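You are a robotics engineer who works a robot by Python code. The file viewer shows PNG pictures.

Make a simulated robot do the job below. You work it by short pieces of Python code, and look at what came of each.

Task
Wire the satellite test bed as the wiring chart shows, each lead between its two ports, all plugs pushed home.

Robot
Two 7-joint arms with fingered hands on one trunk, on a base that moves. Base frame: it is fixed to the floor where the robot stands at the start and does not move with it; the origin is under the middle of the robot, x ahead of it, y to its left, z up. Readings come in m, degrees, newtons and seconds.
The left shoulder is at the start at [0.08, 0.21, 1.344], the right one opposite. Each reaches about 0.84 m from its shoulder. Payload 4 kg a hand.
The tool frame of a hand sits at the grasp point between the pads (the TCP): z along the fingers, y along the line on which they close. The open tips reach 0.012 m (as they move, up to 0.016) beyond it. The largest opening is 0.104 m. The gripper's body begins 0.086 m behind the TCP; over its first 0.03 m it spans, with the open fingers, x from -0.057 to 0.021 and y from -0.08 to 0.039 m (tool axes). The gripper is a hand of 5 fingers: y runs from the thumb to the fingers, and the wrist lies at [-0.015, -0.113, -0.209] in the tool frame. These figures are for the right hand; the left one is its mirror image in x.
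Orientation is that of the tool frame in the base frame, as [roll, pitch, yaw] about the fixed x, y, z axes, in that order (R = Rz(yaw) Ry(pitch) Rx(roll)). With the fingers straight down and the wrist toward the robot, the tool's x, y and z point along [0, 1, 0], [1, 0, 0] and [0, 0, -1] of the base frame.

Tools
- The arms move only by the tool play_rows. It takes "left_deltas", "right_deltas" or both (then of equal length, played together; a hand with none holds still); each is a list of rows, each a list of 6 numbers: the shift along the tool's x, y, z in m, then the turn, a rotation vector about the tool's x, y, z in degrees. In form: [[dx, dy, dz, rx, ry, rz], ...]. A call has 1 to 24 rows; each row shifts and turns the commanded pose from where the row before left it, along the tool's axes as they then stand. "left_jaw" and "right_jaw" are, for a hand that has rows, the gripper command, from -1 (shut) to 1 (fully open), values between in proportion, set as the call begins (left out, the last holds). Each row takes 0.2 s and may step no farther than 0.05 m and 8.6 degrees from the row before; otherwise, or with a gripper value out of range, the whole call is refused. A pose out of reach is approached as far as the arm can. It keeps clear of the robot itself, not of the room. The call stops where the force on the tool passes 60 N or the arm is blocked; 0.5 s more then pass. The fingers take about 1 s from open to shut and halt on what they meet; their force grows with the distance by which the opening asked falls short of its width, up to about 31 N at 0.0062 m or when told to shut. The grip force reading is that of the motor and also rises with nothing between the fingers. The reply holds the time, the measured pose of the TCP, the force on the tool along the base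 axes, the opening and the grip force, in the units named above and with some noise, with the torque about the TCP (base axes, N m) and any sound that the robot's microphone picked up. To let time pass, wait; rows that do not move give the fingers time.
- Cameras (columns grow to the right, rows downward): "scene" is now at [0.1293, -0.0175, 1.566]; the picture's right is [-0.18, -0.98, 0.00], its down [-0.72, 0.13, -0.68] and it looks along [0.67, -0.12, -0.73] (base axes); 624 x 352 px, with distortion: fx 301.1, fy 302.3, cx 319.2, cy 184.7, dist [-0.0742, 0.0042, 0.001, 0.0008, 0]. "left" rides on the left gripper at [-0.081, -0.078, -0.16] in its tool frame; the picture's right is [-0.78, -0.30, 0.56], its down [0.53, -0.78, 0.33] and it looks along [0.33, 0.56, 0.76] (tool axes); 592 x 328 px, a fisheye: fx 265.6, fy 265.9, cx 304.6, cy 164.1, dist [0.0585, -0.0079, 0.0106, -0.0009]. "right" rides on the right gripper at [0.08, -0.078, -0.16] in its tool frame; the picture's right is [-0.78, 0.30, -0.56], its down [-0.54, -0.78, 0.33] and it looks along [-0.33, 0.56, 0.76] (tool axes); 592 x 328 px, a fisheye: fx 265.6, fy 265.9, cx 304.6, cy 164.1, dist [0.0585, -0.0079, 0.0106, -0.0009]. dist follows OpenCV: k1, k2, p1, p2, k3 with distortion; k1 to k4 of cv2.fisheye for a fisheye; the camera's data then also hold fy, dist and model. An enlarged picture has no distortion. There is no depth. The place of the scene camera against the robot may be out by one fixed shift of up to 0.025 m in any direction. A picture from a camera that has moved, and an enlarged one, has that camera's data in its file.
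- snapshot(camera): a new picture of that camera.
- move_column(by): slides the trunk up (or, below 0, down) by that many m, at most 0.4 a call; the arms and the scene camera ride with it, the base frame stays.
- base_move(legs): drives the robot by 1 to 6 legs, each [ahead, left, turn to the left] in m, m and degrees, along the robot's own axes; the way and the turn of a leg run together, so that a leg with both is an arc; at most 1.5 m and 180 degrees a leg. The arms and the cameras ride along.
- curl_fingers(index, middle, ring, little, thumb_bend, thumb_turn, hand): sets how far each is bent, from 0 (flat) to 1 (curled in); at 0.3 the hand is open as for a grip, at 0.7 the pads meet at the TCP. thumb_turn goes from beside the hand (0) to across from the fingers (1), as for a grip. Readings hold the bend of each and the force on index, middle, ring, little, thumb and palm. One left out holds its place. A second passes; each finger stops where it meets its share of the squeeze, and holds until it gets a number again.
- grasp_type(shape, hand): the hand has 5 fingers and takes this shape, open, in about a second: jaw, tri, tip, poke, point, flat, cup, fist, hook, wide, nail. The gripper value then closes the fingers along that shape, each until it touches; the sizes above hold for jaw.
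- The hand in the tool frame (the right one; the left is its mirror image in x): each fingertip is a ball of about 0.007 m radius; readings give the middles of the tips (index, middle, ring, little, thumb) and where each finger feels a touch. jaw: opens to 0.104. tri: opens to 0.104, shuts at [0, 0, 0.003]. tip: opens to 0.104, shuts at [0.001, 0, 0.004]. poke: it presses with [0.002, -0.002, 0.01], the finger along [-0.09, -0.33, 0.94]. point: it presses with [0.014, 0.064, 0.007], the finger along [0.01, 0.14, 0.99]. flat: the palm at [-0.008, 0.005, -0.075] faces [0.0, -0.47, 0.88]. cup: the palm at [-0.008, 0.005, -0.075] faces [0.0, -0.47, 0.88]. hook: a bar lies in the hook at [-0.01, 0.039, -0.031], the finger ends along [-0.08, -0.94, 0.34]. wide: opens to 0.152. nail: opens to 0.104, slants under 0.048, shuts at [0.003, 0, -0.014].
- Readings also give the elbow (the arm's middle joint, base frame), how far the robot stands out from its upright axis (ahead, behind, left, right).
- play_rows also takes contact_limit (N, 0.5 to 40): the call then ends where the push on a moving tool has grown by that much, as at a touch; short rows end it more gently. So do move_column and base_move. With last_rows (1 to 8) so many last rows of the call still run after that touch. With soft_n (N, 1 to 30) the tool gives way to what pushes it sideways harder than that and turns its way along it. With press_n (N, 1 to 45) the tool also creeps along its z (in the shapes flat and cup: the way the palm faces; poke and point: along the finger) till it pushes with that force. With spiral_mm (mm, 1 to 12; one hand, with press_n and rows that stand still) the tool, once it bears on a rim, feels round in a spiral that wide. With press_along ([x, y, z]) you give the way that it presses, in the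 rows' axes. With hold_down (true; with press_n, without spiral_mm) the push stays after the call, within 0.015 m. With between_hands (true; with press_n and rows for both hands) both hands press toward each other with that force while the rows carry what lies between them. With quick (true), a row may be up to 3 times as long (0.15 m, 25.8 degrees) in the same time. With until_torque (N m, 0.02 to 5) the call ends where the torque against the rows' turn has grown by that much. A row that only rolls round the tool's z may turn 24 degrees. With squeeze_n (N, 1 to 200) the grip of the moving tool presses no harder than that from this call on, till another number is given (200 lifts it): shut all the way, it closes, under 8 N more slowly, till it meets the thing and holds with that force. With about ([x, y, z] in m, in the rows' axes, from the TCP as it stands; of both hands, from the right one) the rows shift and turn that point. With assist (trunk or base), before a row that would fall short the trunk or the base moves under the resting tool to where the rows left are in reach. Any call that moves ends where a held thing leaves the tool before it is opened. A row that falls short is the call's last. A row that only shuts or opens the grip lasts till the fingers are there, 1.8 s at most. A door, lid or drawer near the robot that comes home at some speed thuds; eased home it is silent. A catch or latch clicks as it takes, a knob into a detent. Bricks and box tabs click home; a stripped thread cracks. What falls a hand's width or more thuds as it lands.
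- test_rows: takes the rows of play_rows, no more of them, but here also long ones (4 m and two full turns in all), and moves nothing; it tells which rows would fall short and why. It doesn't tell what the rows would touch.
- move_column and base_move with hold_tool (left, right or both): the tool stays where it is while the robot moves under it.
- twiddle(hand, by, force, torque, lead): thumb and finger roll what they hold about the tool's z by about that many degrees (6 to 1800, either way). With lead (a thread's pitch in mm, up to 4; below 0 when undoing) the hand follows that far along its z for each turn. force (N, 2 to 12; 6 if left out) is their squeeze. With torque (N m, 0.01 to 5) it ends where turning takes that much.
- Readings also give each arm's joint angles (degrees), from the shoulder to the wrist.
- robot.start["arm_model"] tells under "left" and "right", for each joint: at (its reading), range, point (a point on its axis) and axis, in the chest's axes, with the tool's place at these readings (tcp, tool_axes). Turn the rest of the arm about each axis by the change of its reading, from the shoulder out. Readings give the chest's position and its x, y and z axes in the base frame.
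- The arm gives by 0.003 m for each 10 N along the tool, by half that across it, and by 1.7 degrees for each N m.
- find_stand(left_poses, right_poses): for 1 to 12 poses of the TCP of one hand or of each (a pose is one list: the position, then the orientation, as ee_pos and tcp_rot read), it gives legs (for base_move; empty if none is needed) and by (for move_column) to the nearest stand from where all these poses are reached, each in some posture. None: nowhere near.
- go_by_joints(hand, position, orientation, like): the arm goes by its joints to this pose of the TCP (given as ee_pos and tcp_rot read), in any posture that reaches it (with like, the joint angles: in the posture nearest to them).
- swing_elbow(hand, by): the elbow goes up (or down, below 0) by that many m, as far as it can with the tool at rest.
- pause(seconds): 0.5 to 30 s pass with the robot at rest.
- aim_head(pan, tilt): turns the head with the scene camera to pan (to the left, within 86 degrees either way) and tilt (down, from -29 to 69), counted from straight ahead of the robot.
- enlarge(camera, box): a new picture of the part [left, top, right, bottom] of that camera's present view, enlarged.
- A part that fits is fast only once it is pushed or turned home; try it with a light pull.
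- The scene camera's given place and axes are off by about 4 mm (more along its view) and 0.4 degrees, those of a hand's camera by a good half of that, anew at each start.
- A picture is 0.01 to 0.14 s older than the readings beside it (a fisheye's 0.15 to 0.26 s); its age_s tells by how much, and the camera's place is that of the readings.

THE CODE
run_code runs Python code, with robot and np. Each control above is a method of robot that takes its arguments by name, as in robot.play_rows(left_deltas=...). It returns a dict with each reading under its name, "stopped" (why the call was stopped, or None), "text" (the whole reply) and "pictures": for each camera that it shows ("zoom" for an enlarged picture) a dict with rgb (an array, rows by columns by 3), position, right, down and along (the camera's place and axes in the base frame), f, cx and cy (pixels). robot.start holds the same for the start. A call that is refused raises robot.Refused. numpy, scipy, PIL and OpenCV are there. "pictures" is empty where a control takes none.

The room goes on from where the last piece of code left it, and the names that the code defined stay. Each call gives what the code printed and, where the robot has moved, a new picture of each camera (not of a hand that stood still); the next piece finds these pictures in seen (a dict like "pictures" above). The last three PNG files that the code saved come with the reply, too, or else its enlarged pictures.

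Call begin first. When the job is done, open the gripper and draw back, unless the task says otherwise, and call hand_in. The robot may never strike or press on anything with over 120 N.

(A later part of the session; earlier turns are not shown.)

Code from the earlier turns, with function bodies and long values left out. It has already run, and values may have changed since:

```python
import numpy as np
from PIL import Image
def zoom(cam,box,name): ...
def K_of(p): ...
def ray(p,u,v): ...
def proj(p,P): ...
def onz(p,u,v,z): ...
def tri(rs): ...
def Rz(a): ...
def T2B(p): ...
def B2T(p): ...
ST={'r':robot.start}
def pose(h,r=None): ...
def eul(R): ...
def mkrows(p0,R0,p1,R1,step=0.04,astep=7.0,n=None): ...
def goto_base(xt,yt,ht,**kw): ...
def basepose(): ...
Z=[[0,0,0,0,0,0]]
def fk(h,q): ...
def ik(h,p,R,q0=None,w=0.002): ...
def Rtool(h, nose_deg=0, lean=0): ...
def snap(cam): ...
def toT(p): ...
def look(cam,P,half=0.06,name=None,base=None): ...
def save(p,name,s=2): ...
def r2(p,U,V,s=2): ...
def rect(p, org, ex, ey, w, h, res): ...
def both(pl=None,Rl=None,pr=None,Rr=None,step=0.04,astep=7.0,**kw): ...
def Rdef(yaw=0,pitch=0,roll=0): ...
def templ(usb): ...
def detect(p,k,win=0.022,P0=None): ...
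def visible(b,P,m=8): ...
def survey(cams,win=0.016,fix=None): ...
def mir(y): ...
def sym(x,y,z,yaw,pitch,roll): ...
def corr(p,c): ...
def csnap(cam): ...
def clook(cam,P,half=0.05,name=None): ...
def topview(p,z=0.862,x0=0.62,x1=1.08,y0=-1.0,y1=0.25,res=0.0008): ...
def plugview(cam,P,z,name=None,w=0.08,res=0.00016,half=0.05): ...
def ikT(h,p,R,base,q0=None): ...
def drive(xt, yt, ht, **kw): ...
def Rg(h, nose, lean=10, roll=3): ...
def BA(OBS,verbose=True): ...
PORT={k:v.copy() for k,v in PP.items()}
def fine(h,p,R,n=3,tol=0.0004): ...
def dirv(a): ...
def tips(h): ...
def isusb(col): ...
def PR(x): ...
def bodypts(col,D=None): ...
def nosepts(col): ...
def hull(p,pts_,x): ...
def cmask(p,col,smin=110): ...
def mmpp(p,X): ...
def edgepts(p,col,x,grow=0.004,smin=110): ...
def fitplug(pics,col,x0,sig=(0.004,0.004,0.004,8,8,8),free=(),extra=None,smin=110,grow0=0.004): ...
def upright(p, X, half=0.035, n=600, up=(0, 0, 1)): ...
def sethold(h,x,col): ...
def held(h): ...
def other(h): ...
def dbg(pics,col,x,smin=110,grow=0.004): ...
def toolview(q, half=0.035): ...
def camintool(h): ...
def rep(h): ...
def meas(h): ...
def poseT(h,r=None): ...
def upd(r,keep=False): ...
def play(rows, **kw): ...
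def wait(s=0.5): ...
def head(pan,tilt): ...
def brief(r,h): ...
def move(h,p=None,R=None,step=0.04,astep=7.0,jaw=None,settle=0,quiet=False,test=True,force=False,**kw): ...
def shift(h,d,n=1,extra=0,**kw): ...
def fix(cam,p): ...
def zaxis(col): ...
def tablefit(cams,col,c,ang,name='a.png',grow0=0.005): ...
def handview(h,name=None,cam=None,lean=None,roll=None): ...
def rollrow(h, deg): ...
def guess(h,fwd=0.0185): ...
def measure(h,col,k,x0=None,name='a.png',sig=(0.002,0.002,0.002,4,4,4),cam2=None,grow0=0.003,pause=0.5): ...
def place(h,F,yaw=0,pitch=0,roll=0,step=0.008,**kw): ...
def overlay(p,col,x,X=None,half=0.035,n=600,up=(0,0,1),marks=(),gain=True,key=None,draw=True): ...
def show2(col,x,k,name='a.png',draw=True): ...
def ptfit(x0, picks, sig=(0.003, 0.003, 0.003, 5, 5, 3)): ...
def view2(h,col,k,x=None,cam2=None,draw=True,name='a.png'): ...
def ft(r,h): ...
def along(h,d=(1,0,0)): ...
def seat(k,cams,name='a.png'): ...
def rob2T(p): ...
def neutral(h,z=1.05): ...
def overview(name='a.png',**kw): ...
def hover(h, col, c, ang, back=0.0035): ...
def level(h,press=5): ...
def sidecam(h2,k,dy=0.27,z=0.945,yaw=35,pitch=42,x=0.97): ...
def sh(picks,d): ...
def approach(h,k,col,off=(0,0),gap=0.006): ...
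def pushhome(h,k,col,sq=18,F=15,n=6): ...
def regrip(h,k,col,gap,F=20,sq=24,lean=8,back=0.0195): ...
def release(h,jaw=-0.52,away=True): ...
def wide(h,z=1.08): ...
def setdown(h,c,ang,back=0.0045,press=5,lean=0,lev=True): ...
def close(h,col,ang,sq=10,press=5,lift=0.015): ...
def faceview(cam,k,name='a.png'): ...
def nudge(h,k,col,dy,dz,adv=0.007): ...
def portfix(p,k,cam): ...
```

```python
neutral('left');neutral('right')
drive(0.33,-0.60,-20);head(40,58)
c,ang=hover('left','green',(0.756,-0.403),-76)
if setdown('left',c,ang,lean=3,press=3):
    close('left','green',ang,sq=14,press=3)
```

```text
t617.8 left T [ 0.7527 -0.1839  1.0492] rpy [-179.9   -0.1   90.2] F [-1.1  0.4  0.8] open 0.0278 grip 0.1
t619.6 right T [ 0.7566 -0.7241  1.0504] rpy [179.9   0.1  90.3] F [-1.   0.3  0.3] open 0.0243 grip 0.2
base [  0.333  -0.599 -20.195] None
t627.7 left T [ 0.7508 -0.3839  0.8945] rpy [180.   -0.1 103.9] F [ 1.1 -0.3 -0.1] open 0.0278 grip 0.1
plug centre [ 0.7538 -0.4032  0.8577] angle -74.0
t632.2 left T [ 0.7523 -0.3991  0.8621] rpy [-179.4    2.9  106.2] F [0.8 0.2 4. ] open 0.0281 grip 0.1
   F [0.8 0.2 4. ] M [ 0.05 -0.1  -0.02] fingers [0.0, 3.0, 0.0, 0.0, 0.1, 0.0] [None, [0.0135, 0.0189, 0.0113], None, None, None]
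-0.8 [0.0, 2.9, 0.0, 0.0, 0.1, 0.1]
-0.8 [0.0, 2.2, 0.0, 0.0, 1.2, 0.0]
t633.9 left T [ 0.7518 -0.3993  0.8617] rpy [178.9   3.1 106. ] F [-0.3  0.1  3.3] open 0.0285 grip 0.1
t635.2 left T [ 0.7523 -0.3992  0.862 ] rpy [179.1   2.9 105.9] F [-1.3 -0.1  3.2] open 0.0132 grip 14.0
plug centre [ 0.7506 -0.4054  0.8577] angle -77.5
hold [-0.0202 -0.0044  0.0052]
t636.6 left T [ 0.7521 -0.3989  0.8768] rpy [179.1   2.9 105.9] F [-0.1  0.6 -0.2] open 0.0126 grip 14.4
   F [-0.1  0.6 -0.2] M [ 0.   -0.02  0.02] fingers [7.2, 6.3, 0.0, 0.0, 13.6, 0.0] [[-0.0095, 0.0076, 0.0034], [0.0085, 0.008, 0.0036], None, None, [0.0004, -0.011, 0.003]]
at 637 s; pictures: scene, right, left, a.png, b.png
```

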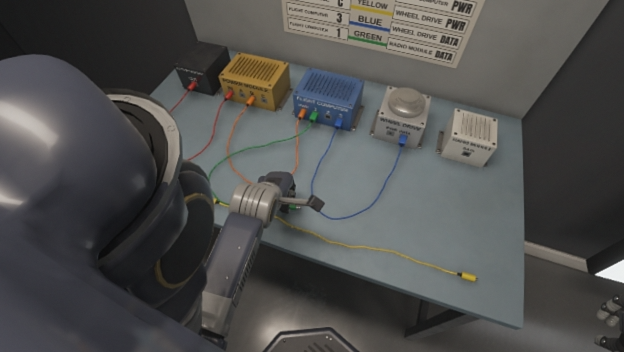

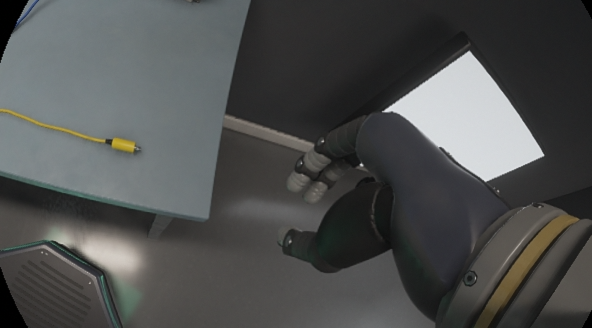

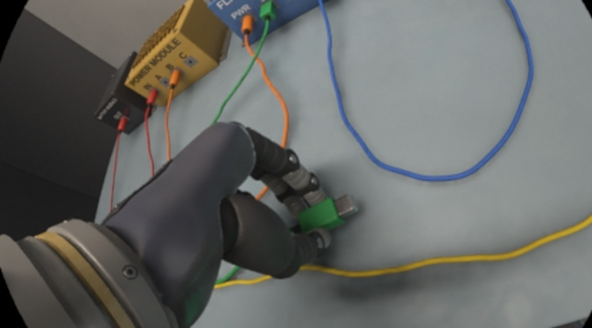

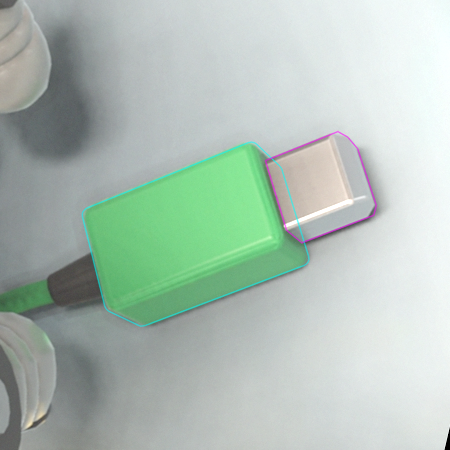

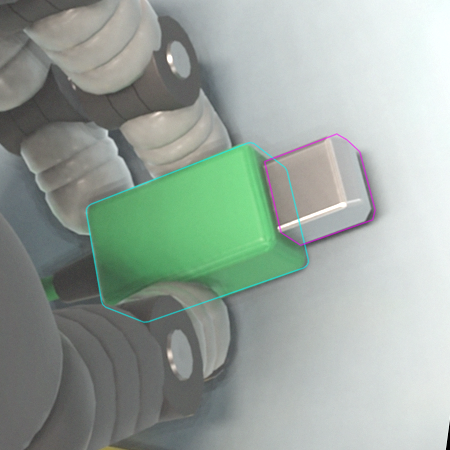

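```python
move('left',[0.77,-0.40,0.97],Rg('left',-74,3,0),step=0.02)
move('left',[0.84,-0.43,1.13],Rg('left',-70,3,0),step=0.02)
drive(0.35,-0.85,-20)
wait(0.5);im1=snap('scene')['rgb']
move('left',[0.93,-0.62,1.05],Rg('left',-50,3,0),step=0.02) if False else None
p,R=poseT('left');print(p)
move('left',[0.93,p[1]+0.02,1.03],Rg('left',-50,3,0),step=0.02)
drive(0.375,-1.03,-20)
move('left',[0.98,-0.80,0.925],Rg('left',0,3,0),step=0.02,astep=6)
place('left',PORT['RD']-[0.034,0,0])
move('right',[0.83,-1.22,1.02],Rdef(10,25),quiet=True)
sidecam('right','RD',dy=0.29,x=0.96)
view2('left','green','RD')
print(ST['r']['left_joint angles'])
Image.fromarray(im1).save('b.png')
```

```text
t638.6 left T [ 0.7705 -0.3997  0.9687] rpy [-179.9    3.1  106.1] F [-1.1  0.4 -0.3] open 0.0126 grip 13.6
t641.0 left T [ 0.84   -0.4299  1.1302] rpy [-180.     2.8  110. ] F [-1.1  0.1 -0.7] open 0.0126 grip 14.2
base [  0.346  -0.848 -20.189] None
[ 0.8565 -0.6814  1.1306]
t646.7 left T [ 0.93   -0.6613  1.0304] rpy [179.8   3.  130. ] F [ 0.3  0.  -0.2] open 0.0107 grip 14.2
base [  0.378  -1.034 -20.183] None
t651.2 left T [ 0.9796 -0.7993  0.9249] rpy [179.8   2.9 180. ] F [-1.4 -0.8 -0.4] open 0.0107 grip 14.0
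t652.6 left T [ 0.9973 -0.7978  0.8955] rpy [ 179.5    2.9 -176.5] F [ 0.4  0.7 -0.3] open 0.0107 grip 14.2
held [ 1.0179 -0.8009  0.8913  0.0862  0.0218 -0.3589]
t656.8 right T [ 0.9604 -1.0921  0.9452] rpy [137.9   0.1 125. ] F [ 0.8  0.3 -0.4] open 0.028 grip 0.1
port RD seen off by [ 0.   1.5 -1.5] 0.87
[9.1, 35.1, 9.1, 55.2, -42.6, -91.9, 97.6]
at 657 s; pictures: scene, right, left, a.png, b.png
```

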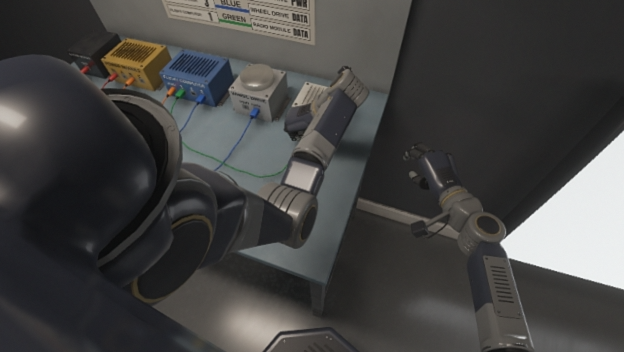

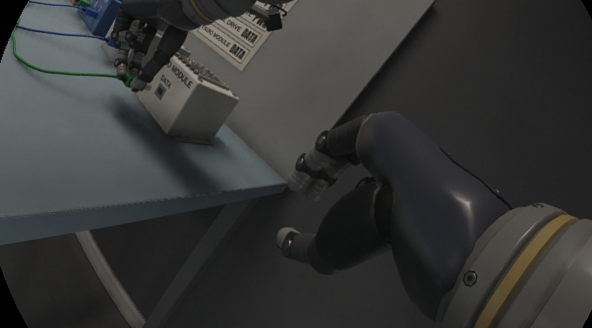

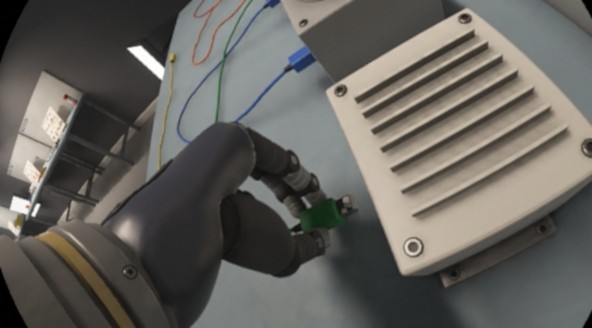

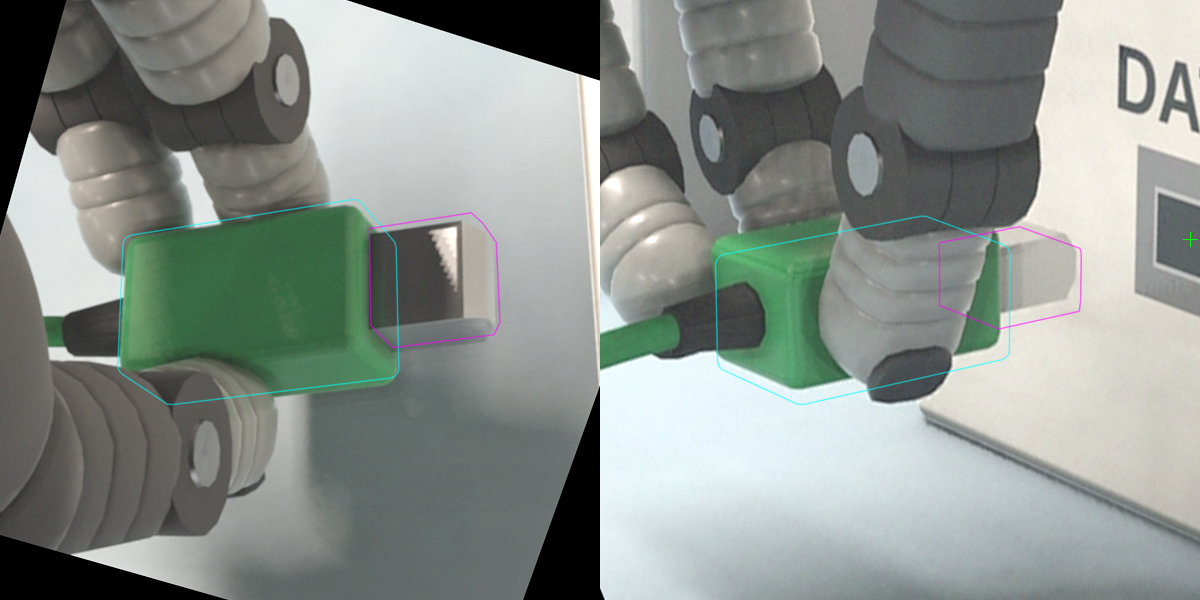

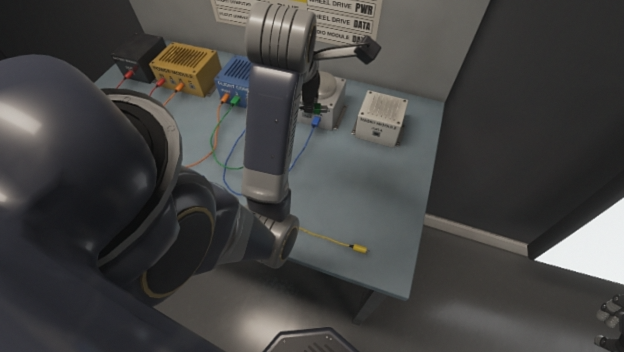

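```python
approach('left','RD','green',off=(-0.001,-0.0014))
wait(0.5);faceview('right','RD')
```

```text
t658.4 left T [ 1.0121 -0.7993  0.8942] rpy [ 179.     3.  -176.5] F [-0.3  0.5 -0.4] open 0.0106 grip 13.7
held [ 1.0327 -0.8023  0.89    0.1074  0.1162  0.067 ]
STOPPED: stopped in row 10 (left hand): the force on the tool changed by as much as was asked; the commanded pose now lies on the row's line, as far along as the tool got
t661.1 left T [ 1.0208 -0.8005  0.8935] rpy [ 179.     3.1 -176.4] F [-2.1  0.4 -0.2] open 0.0106 grip 14.2
   F [-2.1  0.4 -0.2] M [ 0.01 -0.02 -0.01] fingers [8.3, 5.8, 0.0, 0.0, 13.7, 0.1] [[-0.0088, 0.0077, 0.0042], [0.0082, 0.0076, 0.0037], None, None, [-0.0001, -0.0111, 0.0028]]
depth of the tip (mm) 2.7
at 662 s; pictures: scene, left, a.png
```

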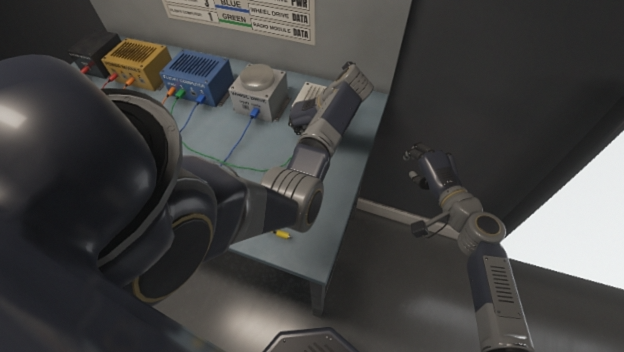

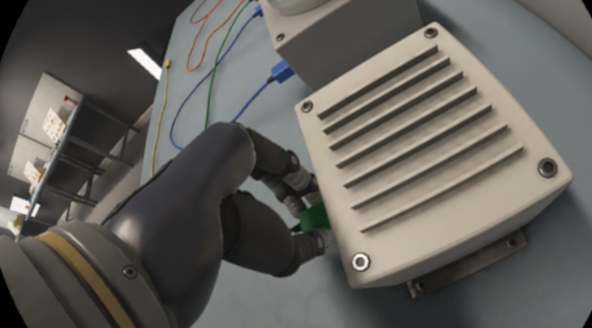

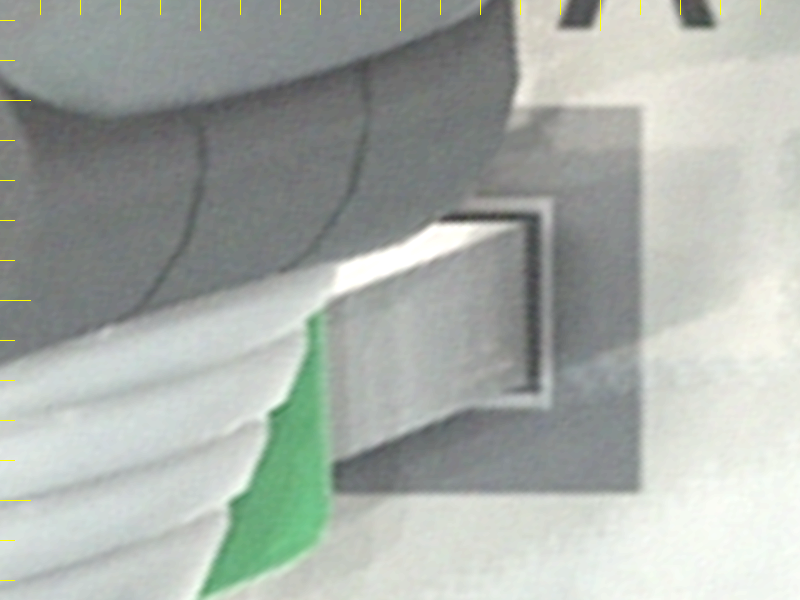

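```python
r=pushhome('left','RD','green',sq=25,F=18,n=13)
release('left',jaw=-0.48)
seat('RD',['left','right'],'b.png')
wide('left');wide('right')
drive(0.33,-1.03,-20);drive(0.32,-0.5,0);head(0,58)
overview()
```

```text
SOUND heard snap
t665.2 left T [ 1.0355 -0.7989  0.8936] rpy [ 178.8    2.2 -176. ] F [-16.9   1.1   4.5] open 0.0086 grip 25.0
   F [-16.9   1.1   4.5] M [0.01 0.04 0.02] fingers [13.8, 12.3, 0.0, 0.1, 26.0, 0.0] [[-0.0085, 0.006, 0.0048], [0.0116, 0.0082, 0.0033], None, None, [0.0039, -0.011, 0.0031]]
gap to the face (mm) -4.4 snap
t666.5 left T [ 1.0347 -0.7997  0.8937] rpy [ 179.1    2.2 -176.5] F [-10.9  -0.9   3.2] open 0.0085 grip 24.8
t667.7 left T [ 1.0308 -0.7999  0.8936] rpy [ 179.1    2.1 -176.3] F [-12.5  -1.6   3.6] open 0.0078 grip 24.7
t668.6 left T [ 1.0278 -0.8001  0.8934] rpy [ 179.1    2.1 -176.3] F [-11.8  -1.9   0.2] open 0.0065 grip 25.1
   F [-0.7  0.2 -1.2] M [ 0.02  0.   -0.02] fingers [0.0, 0.0, 0.1, 0.0, 0.0, 0.0] None
t673.4 left T [ 1.0251 -0.8003  0.9165] rpy [ 179.2    3.1 -176.6] F [-0.9  1.  -0.4] open 0.0282 grip 0.0
t674.6 left T [ 0.9703 -0.8004  0.9471] rpy [ 179.2    3.1 -176.7] F [-0.3  0.9  0.9] open 0.0282 grip 0.1
base [  0.326  -1.027 -20.189] None
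base [ 0.322 -0.502  0.228] None
at 692 s; pictures: scene, right, left, b.png, a.png
```

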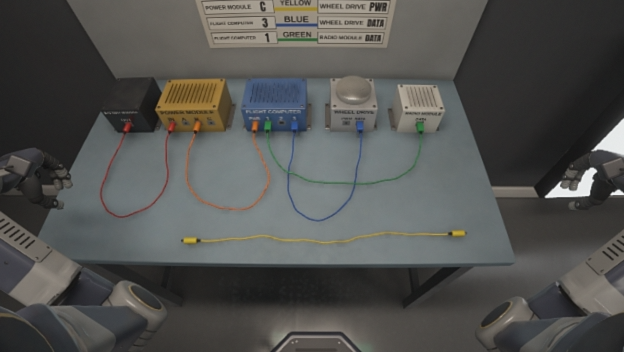

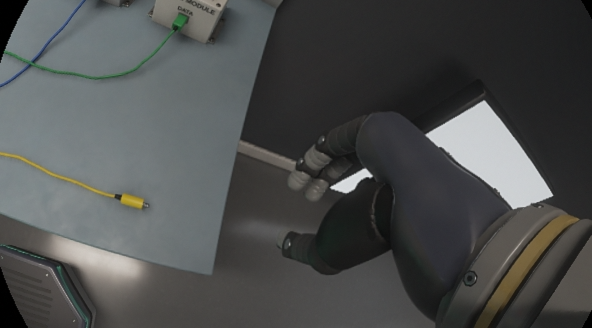

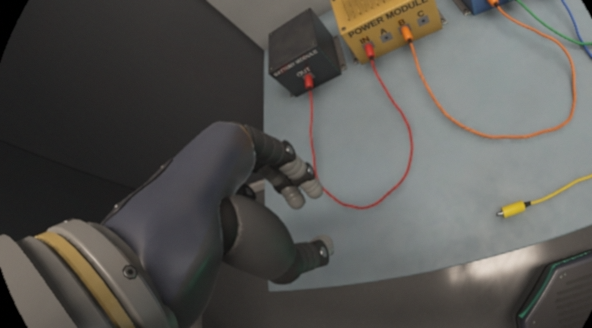

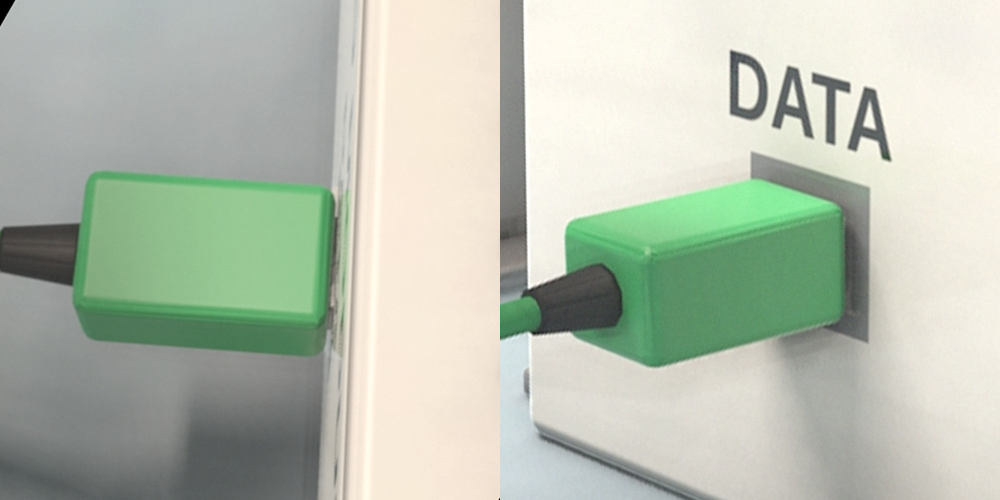

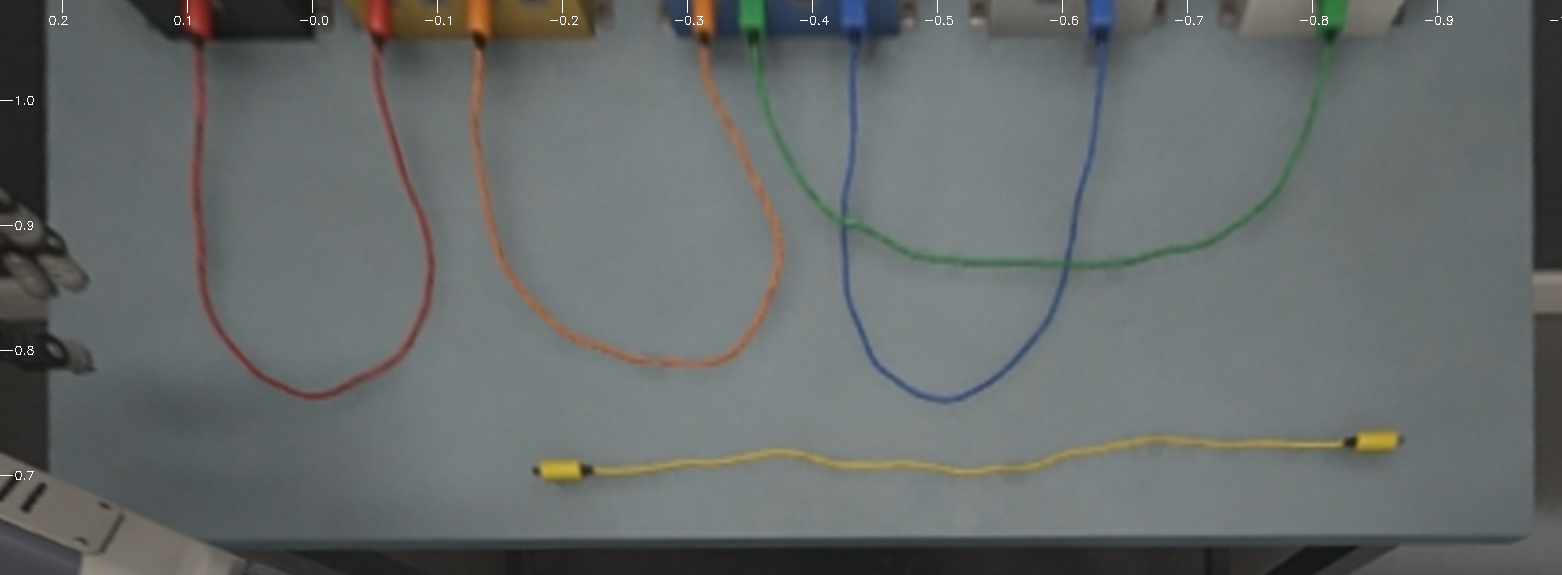

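```python
neutral('left');neutral('right')
drive(0.29,-1.03,-20);head(40,58)
c,ang=hover('left','yellow',(0.725,-0.851),-88)
if setdown('left',c,ang,lean=0,press=5):
    close('left','yellow',ang,sq=10,press=5)
```

```text
t694.4 left T [ 0.7392 -0.2282  1.0485] rpy [179.9  -0.2  90.2] F [ 1.   0.  -0.1] open 0.0282 grip 0.1
t696.1 right T [ 0.7433 -0.7703  1.0502] rpy [179.9   0.2  90.3] F [ 0.3  1.  -0.4] open 0.028 grip 0.1
base [  0.29   -1.034 -19.925] None
t705.4 left T [ 0.7237 -0.8309  0.8948] rpy [-180.     0.1   91.9] F [-0.4 -0.8  0.5] open 0.0279 grip 0.0
plug centre [ 0.7244 -0.849   0.8581] angle -88.1
t709.4 left T [ 0.724  -0.8442  0.8612] rpy [-179.6    0.1   92. ] F [-0.3 -0.7  4.4] open 0.0291 grip 0.0
   F [-0.3 -0.7  4.4] M [ 0.02 -0.01 -0.04] fingers [1.9, 1.5, 0.0, 0.0, 1.4, 0.0] [[-0.0103, 0.0205, 0.0121], [0.0126, 0.0193, 0.0122], None, None, [-0.0029, -0.0248, 0.0121]]
t709.4 left T [ 0.724  -0.8442  0.8612] rpy [-179.6    0.1   92. ] F [-0.3 -0.7  4.4] open 0.0291 grip 0.0
t710.7 left T [ 0.7243 -0.845   0.8619] rpy [-179.     0.1   92. ] F [-2.1  0.6  4.7] open 0.0092 grip 8.9
plug centre [ 0.724  -0.8485  0.8581] angle -89.9
hold [-0.0185 -0.0009  0.0039]
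t712.3 left T [ 0.7239 -0.8449  0.8759] rpy [-179.2    0.    92. ] F [-0.2 -0.9  0. ] open 0.0092 grip 9.6
   F [-0.2 -0.9  0. ] M [-0.03  0.02  0.01] fingers [4.2, 5.9, 0.1, 0.0, 10.2, 0.1] [[-0.0082, 0.0065, 0.0043], [0.0081, 0.0054, 0.0039], None, None, [0.0013, -0.0091, 0.0027]]
at 712 s; pictures: scene, right, left, a.png, b.png
```

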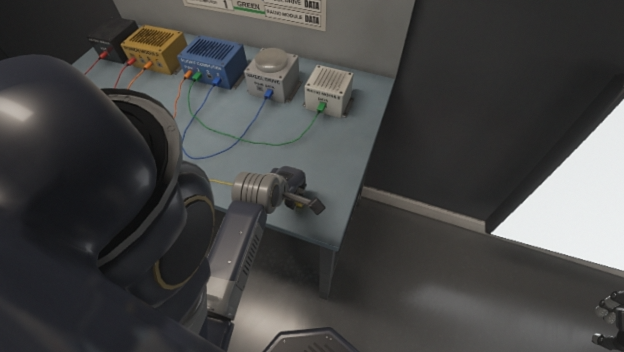

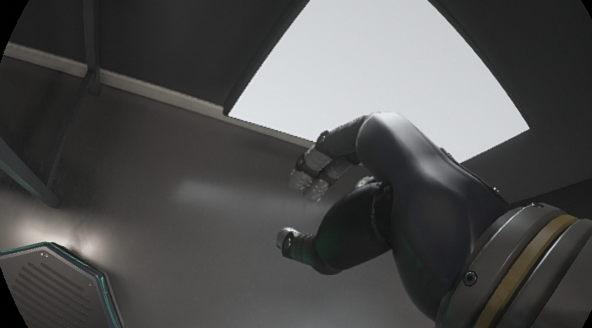

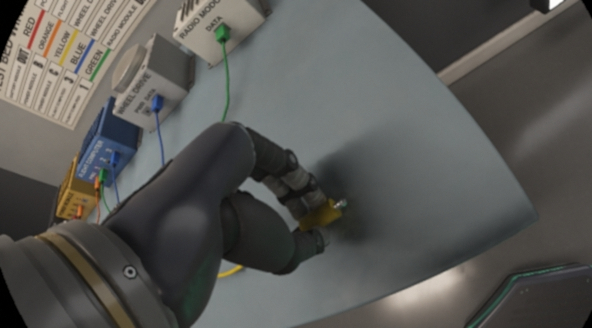

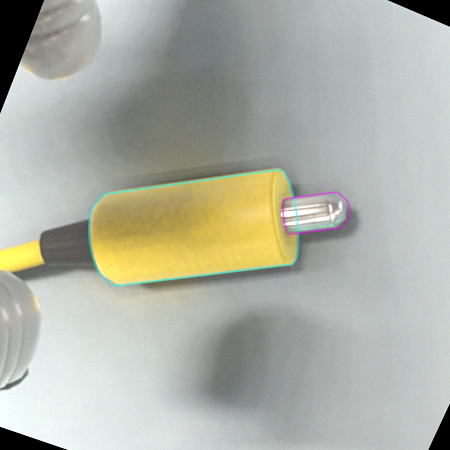

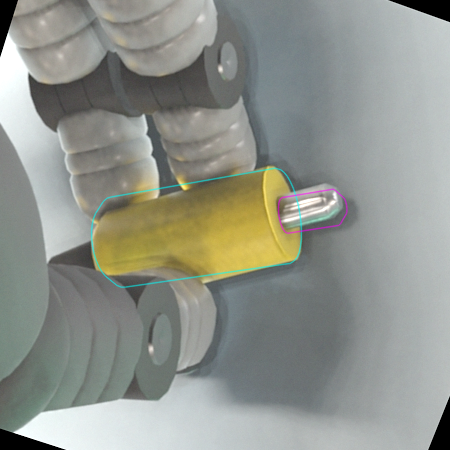

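```python
move('left',[0.745,-0.81,0.97],Rg('left',-86,0,0),step=0.02)
move('left',[0.79,-0.775,1.04],Rg('left',-70,0,0),step=0.02)
drive(0.378,-0.83,-20)
move('left',[0.96,-0.587,0.99],Rg('left',-25,0,0),step=0.02,astep=6)
move('left',[0.985,-0.585,0.92],Rg('left',-2,0,0),step=0.015,astep=6)
place('left',PORT['WP']-[0.030,0,0],yaw=-3)
move('right',[0.84,-1.02,1.02],Rdef(10,25),quiet=True)
sidecam('right','WP',dy=0.30,x=0.965,z=0.97)
view2('left','yellow','WP')
```

```text
t714.0 left T [ 0.7447 -0.8097  0.9691] rpy [-179.8   -0.    93.9] F [ 0.1 -0.8  0.2] open 0.0093 grip 10.3
t715.4 left T [ 0.7903 -0.7744  1.0389] rpy [179.8  -0.  110.1] F [-1.  -0.   0.2] open 0.0093 grip 9.9
base [  0.375  -0.831 -19.965] None
t719.7 left T [ 0.9602 -0.5902  0.9899] rpy [-179.8   -0.1  154.8] F [-0.7  0.4 -0.9] open 0.0073 grip 10.4
t721.2 left T [ 0.9841 -0.5848  0.9207] rpy [179.9   0.  177.9] F [ 0.2 -0.5 -0.6] open 0.0093 grip 9.9
t722.3 left T [ 1.0023 -0.5859  0.8957] rpy [-179.1    0.2  178.8] F [-0.3 -0.1  0.6] open 0.0093 grip 9.9
held [ 1.0208 -0.5872  0.8919 -3.0547  0.056   0.1219]
t725.7 right T [ 0.9651 -0.8866  0.9703] rpy [137.7  -0.  125.1] F [-0.7 -0.8  0.3] open 0.028 grip 0.0
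port WP not seen, no cache 0.61
at 726 s; pictures: scene, right, left, a.png
```

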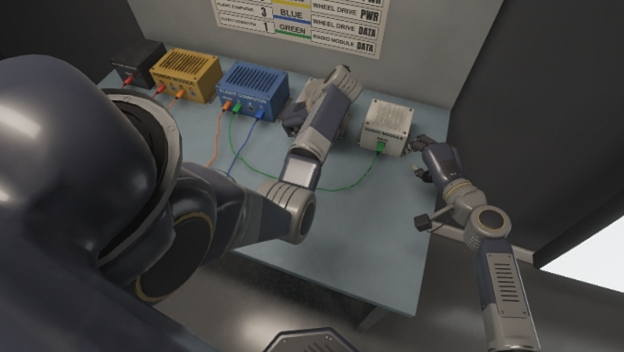

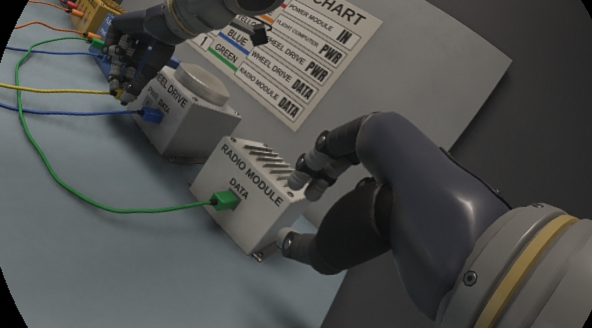

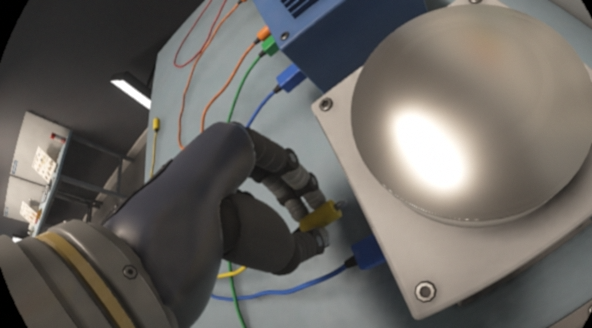

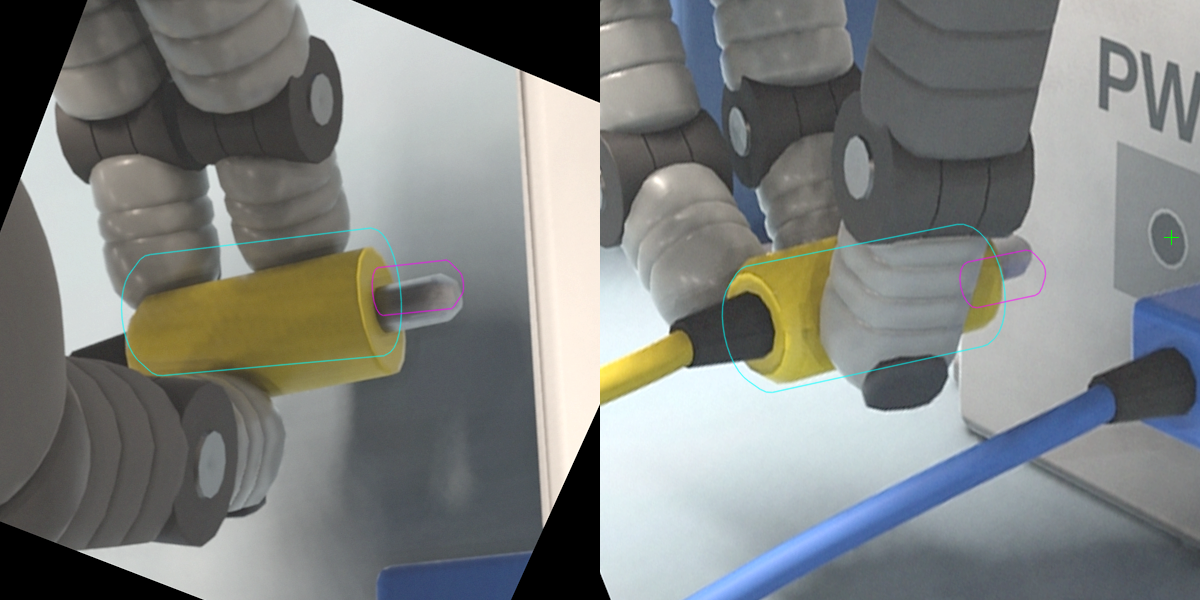

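```python
x=ptfit(held('left'),sh([(9.5,(455,297)),(0,(381,311)),(-30.3,(150,348)),(9.5,(1028,256)),(-30.3,(760,320)),(-40,(683,346))],(4,-2)))
print(x,(x[:3]-PORT['WP'])*1000)
sethold('left',x,'yellow')
approach('left','WP','yellow')
wait(0.5);faceview('right','WP')
```

```text
resid mm [ 0.  -0.7 -0.7 -0.8 -1.6 -0.7  1.8  0.7  0.2  1.1  0.6  0.1]
[ 1.0208 -0.5894  0.8936  0.2776  0.1477  0.1219] [-29.802   -2.0342   1.6104]
t727.9 left T [ 1.0169 -0.5835  0.894 ] rpy [-179.     0.2  178.8] F [ 0.1 -0.3  0.4] open 0.0087 grip 10.5
held [ 1.0353 -0.5871  0.892   0.2044  0.1694 -0.1339]
STOPPED: stopped in row 10 (left hand): the force on the tool changed by as much as was asked; the commanded pose now lies on the row's line, as far along as the tool got
t730.7 left T [ 1.0259 -0.5834  0.8949] rpy [-178.8    0.3  178.9] F [-2.6 -0.6 -0.1] open 0.0074 grip 9.8
   F [-2.6 -0.6 -0.1] M [ 0.03 -0.02 -0.02] fingers [2.9, 6.6, 0.1, 0.1, 10.5, 0.0] [[-0.0095, 0.0046, 0.0038], [0.0092, 0.0041, 0.0045], None, None, [0.0022, -0.0103, 0.004]]
depth of the tip (mm) 3.3
port WP not seen, no cache 0.0
at 731 s; pictures: scene, left, a.png
```

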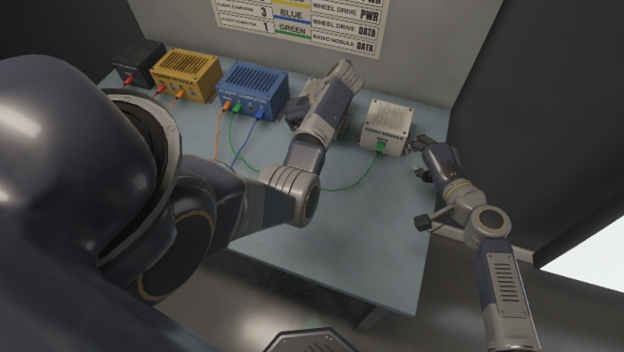

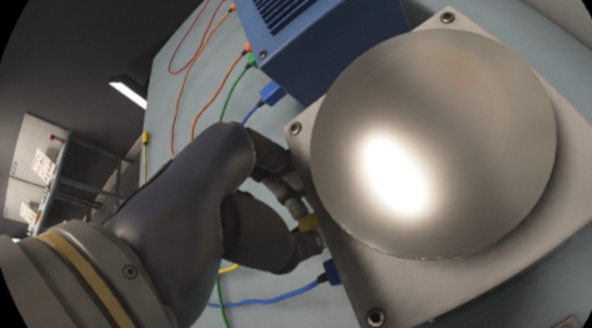

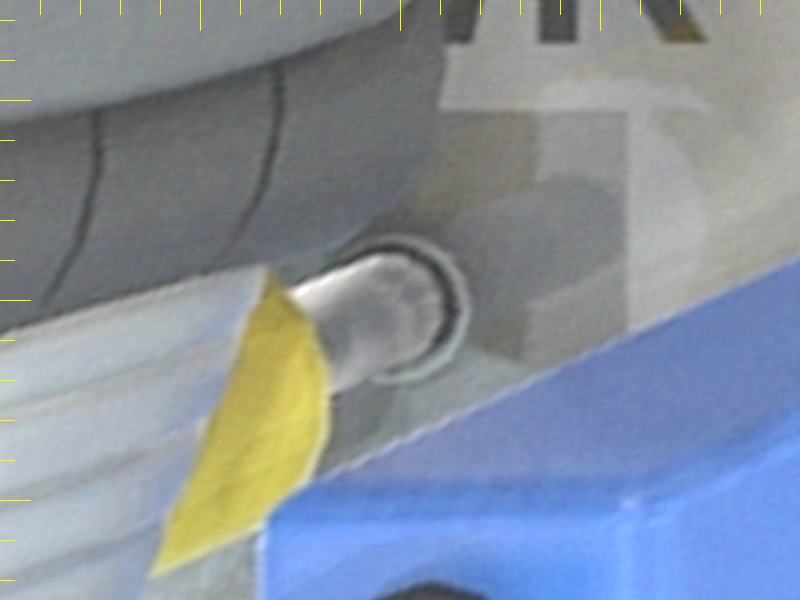

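```python
r=pushhome('left','WP','yellow',sq=25,F=19,n=12)
def release(h,jaw=-0.52,away=True):
    f=-B2T(ST['r'][h+'_force'])[0]
    if f>8: r=shift(h,[-min(0.00035*(f-4),0.007),0,0],n=2,extra=1)
    r=play({h:Z*3},**{h+'_jaw':jaw});ft(r,h)
    if away:
        r=shift(h,[-0.004,0,0.002],n=1)
        r=shift(h,[-0.006,0,0.022],n=3,contact_limit=6)
        r=shift(h,[-0.055,0,0.03],n=3)
        wait(0.5)
release('left',jaw=-0.58)
seat('WP',['left','right'],'b.png')
```

```text
t734.6 left T [ 1.0323 -0.5819  0.8942] rpy [-179.2   -0.3  179.8] F [-19.9   0.2   3.5] open 0.0041 grip 24.7
   F [-19.9   0.2   3.5] M [-0.01 -0.23  0.28] fingers [16.2, 13.6, 0.0, 0.0, 24.8, 0.0] [[-0.0079, 0.0029, 0.0031], [0.0055, 0.0069, 0.0044], None, None, [0.0047, -0.0086, 0.0036]]
gap to the face (mm) -0.2 None
t735.3 left T [ 1.0315 -0.5815  0.8945] rpy [-179.1    0.   179.4] F [-10.9   2.1   0.8] open 0.004 grip 25.0
   F [ 0.7 -0.7  0.8] M [ 0.03 -0.01  0.01] fingers [0.1, 0.0, 0.0, 0.0, 0.0, 0.0] None
t739.8 left T [ 1.0323 -0.5832  0.8975] rpy [-179.3    0.2  179.2] F [-2.2  0.  -1. ] open 0.0231 grip 0.1
t741.1 left T [ 1.027  -0.5834  0.9188] rpy [-179.1    0.2  178.9] F [ 0.1 -0.4  0.5] open 0.0228 grip 0.0
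t742.2 left T [ 0.9715 -0.5831  0.9489] rpy [-179.     0.2  178.8] F [0.9 0.8 0.5] open 0.0228 grip 0.0
at 743 s; pictures: scene, left, b.png
```

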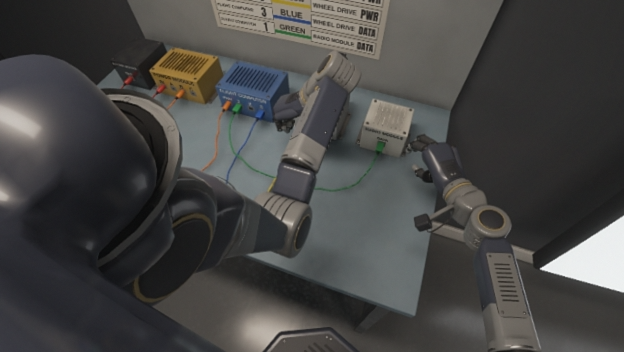

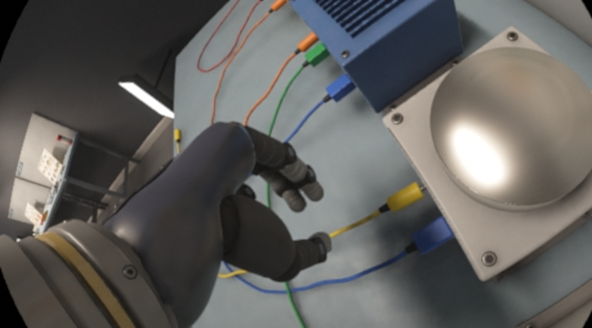

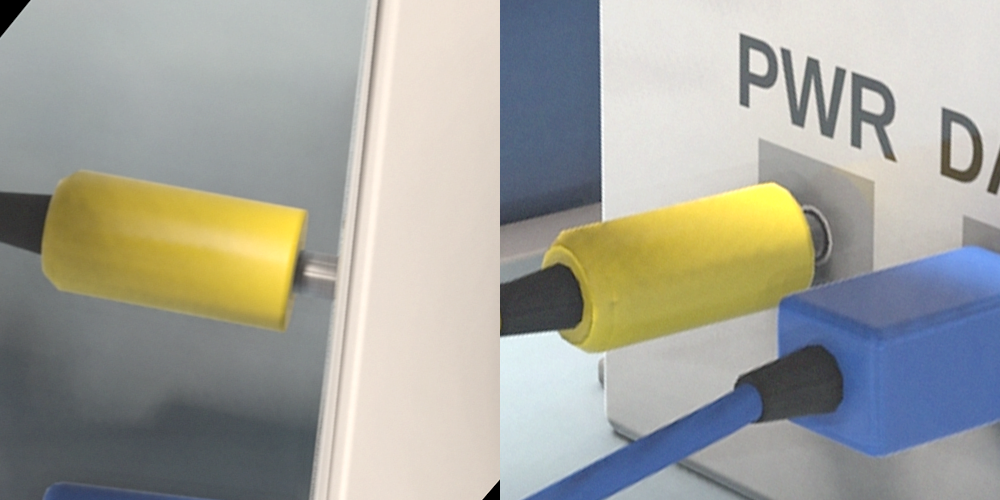

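```python
def regrip(h,k,col,gap,F=20,sq=24,lean=8,back=0.018,dy=None,jaw=-0.55,n=10):
    s=1 if h=='left' else -1
    tg=PORT[k]+[-gap-back,s*0.002 if dy is None else dy,0.003];R=Rg(h,0,lean,0)
    move(h,tg+[-0.006,0,0.028],R,step=0.02,quiet=True,jaw=jaw)
    r=move(h,tg+[0,0,0.014],R,step=0.004,contact_limit=3,quiet=True)
    r=move(h,tg,R,step=0.004,contact_limit=3)
    if r['stopped']: ft(r,h);return r
    r=play({h:Z*3},squeeze_n=sq,**{h+'_jaw':-1});ft(r,h)
    r=play({h:Z*n},press_n=F,press_along=along(h));brief(r,h);ft(r,h);return r
r=regrip('left','WP','yellow',0.005)
wait(0.5);faceview('right','WP')
```

```text
t746.3 left T [ 1.0278 -0.5851  0.8952] rpy [179.6   8.2 179.9] F [-1.2  0.2  0. ] open 0.024 grip 0.1
   F [-1.9  0.   1.7] M [ 0.03 -0.02 -0.01] fingers [9.8, 8.9, 0.0, 0.0, 19.7, 0.0] [[-0.0087, 0.0052, 0.0056], [0.0104, 0.0059, 0.0051], None, None, [-0.0007, -0.0093, 0.0044]]
t750.0 left T [ 1.036  -0.5828  0.8954] rpy [ 179.4    7.2 -179.6] F [-17.2   2.3   7.1] open 0.0057 grip 23.7
   F [-17.2   2.3   7.1] M [-0.03  0.09  0.08] fingers [9.1, 13.0, 0.1, 0.0, 21.4, 0.0] [[-0.0065, 0.003, 0.0043], [0.009, 0.006, 0.0059], None, None, [0.0066, -0.0078, 0.0037]]
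port WP not seen, no cache 0.4
at 751 s; pictures: scene, left, a.png
```

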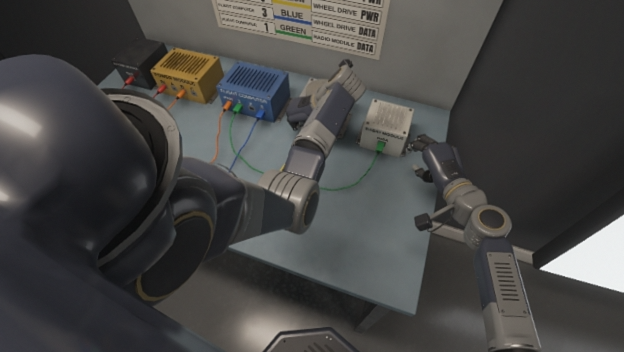

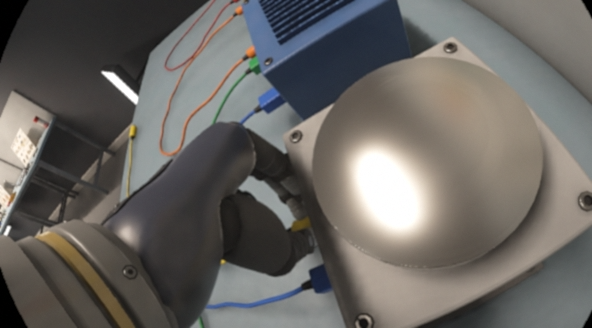

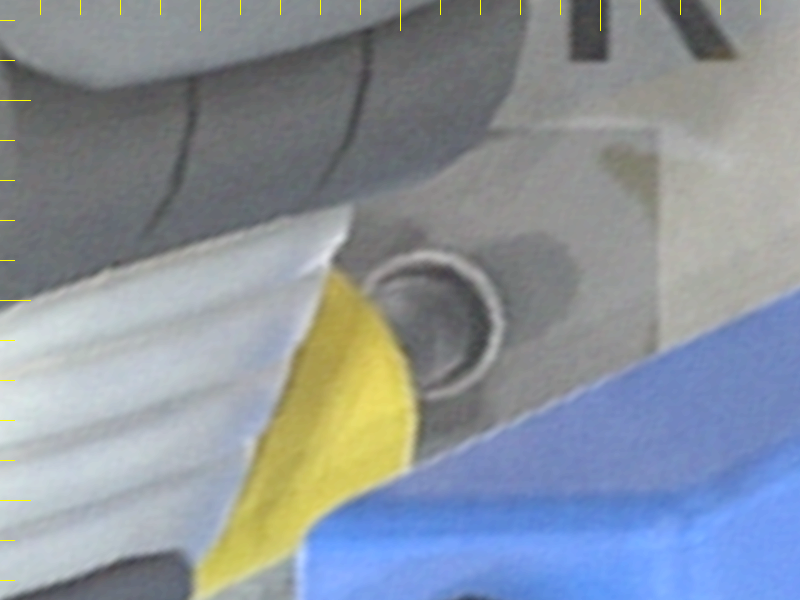

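```python
r=shift('left',[-0.005,0,0],n=2,extra=2);ft(r,'left')
xg=np.r_[PORT['WP']-[0.006,0,0],0,0,0]
view2('left','yellow','WP',x=xg)
b=clook('right',PORT['WP']-[0.03,0,0],0.06);Image.fromarray(upright(b,PORT['WP']-[0.025,0,-0.005],0.05,900)['rgb']).save('b.png')
```

```text
t751.4 left T [ 1.0357 -0.5825  0.8962] rpy [ 179.6    7.9 -179.6] F [-9.   2.6  4. ] open 0.0059 grip 23.9
   F [-9.   2.6  4. ] M [0.02 0.02 0.07] fingers [9.3, 12.6, 0.1, 0.1, 19.8, 0.1] [[-0.006, 0.0031, 0.0047], [0.0078, 0.0063, 0.0047], None, None, [0.0069, -0.0076, 0.0044]]
port WP not seen, no cache 0.4
at 752 s; pictures: scene, a.png, b.png
```

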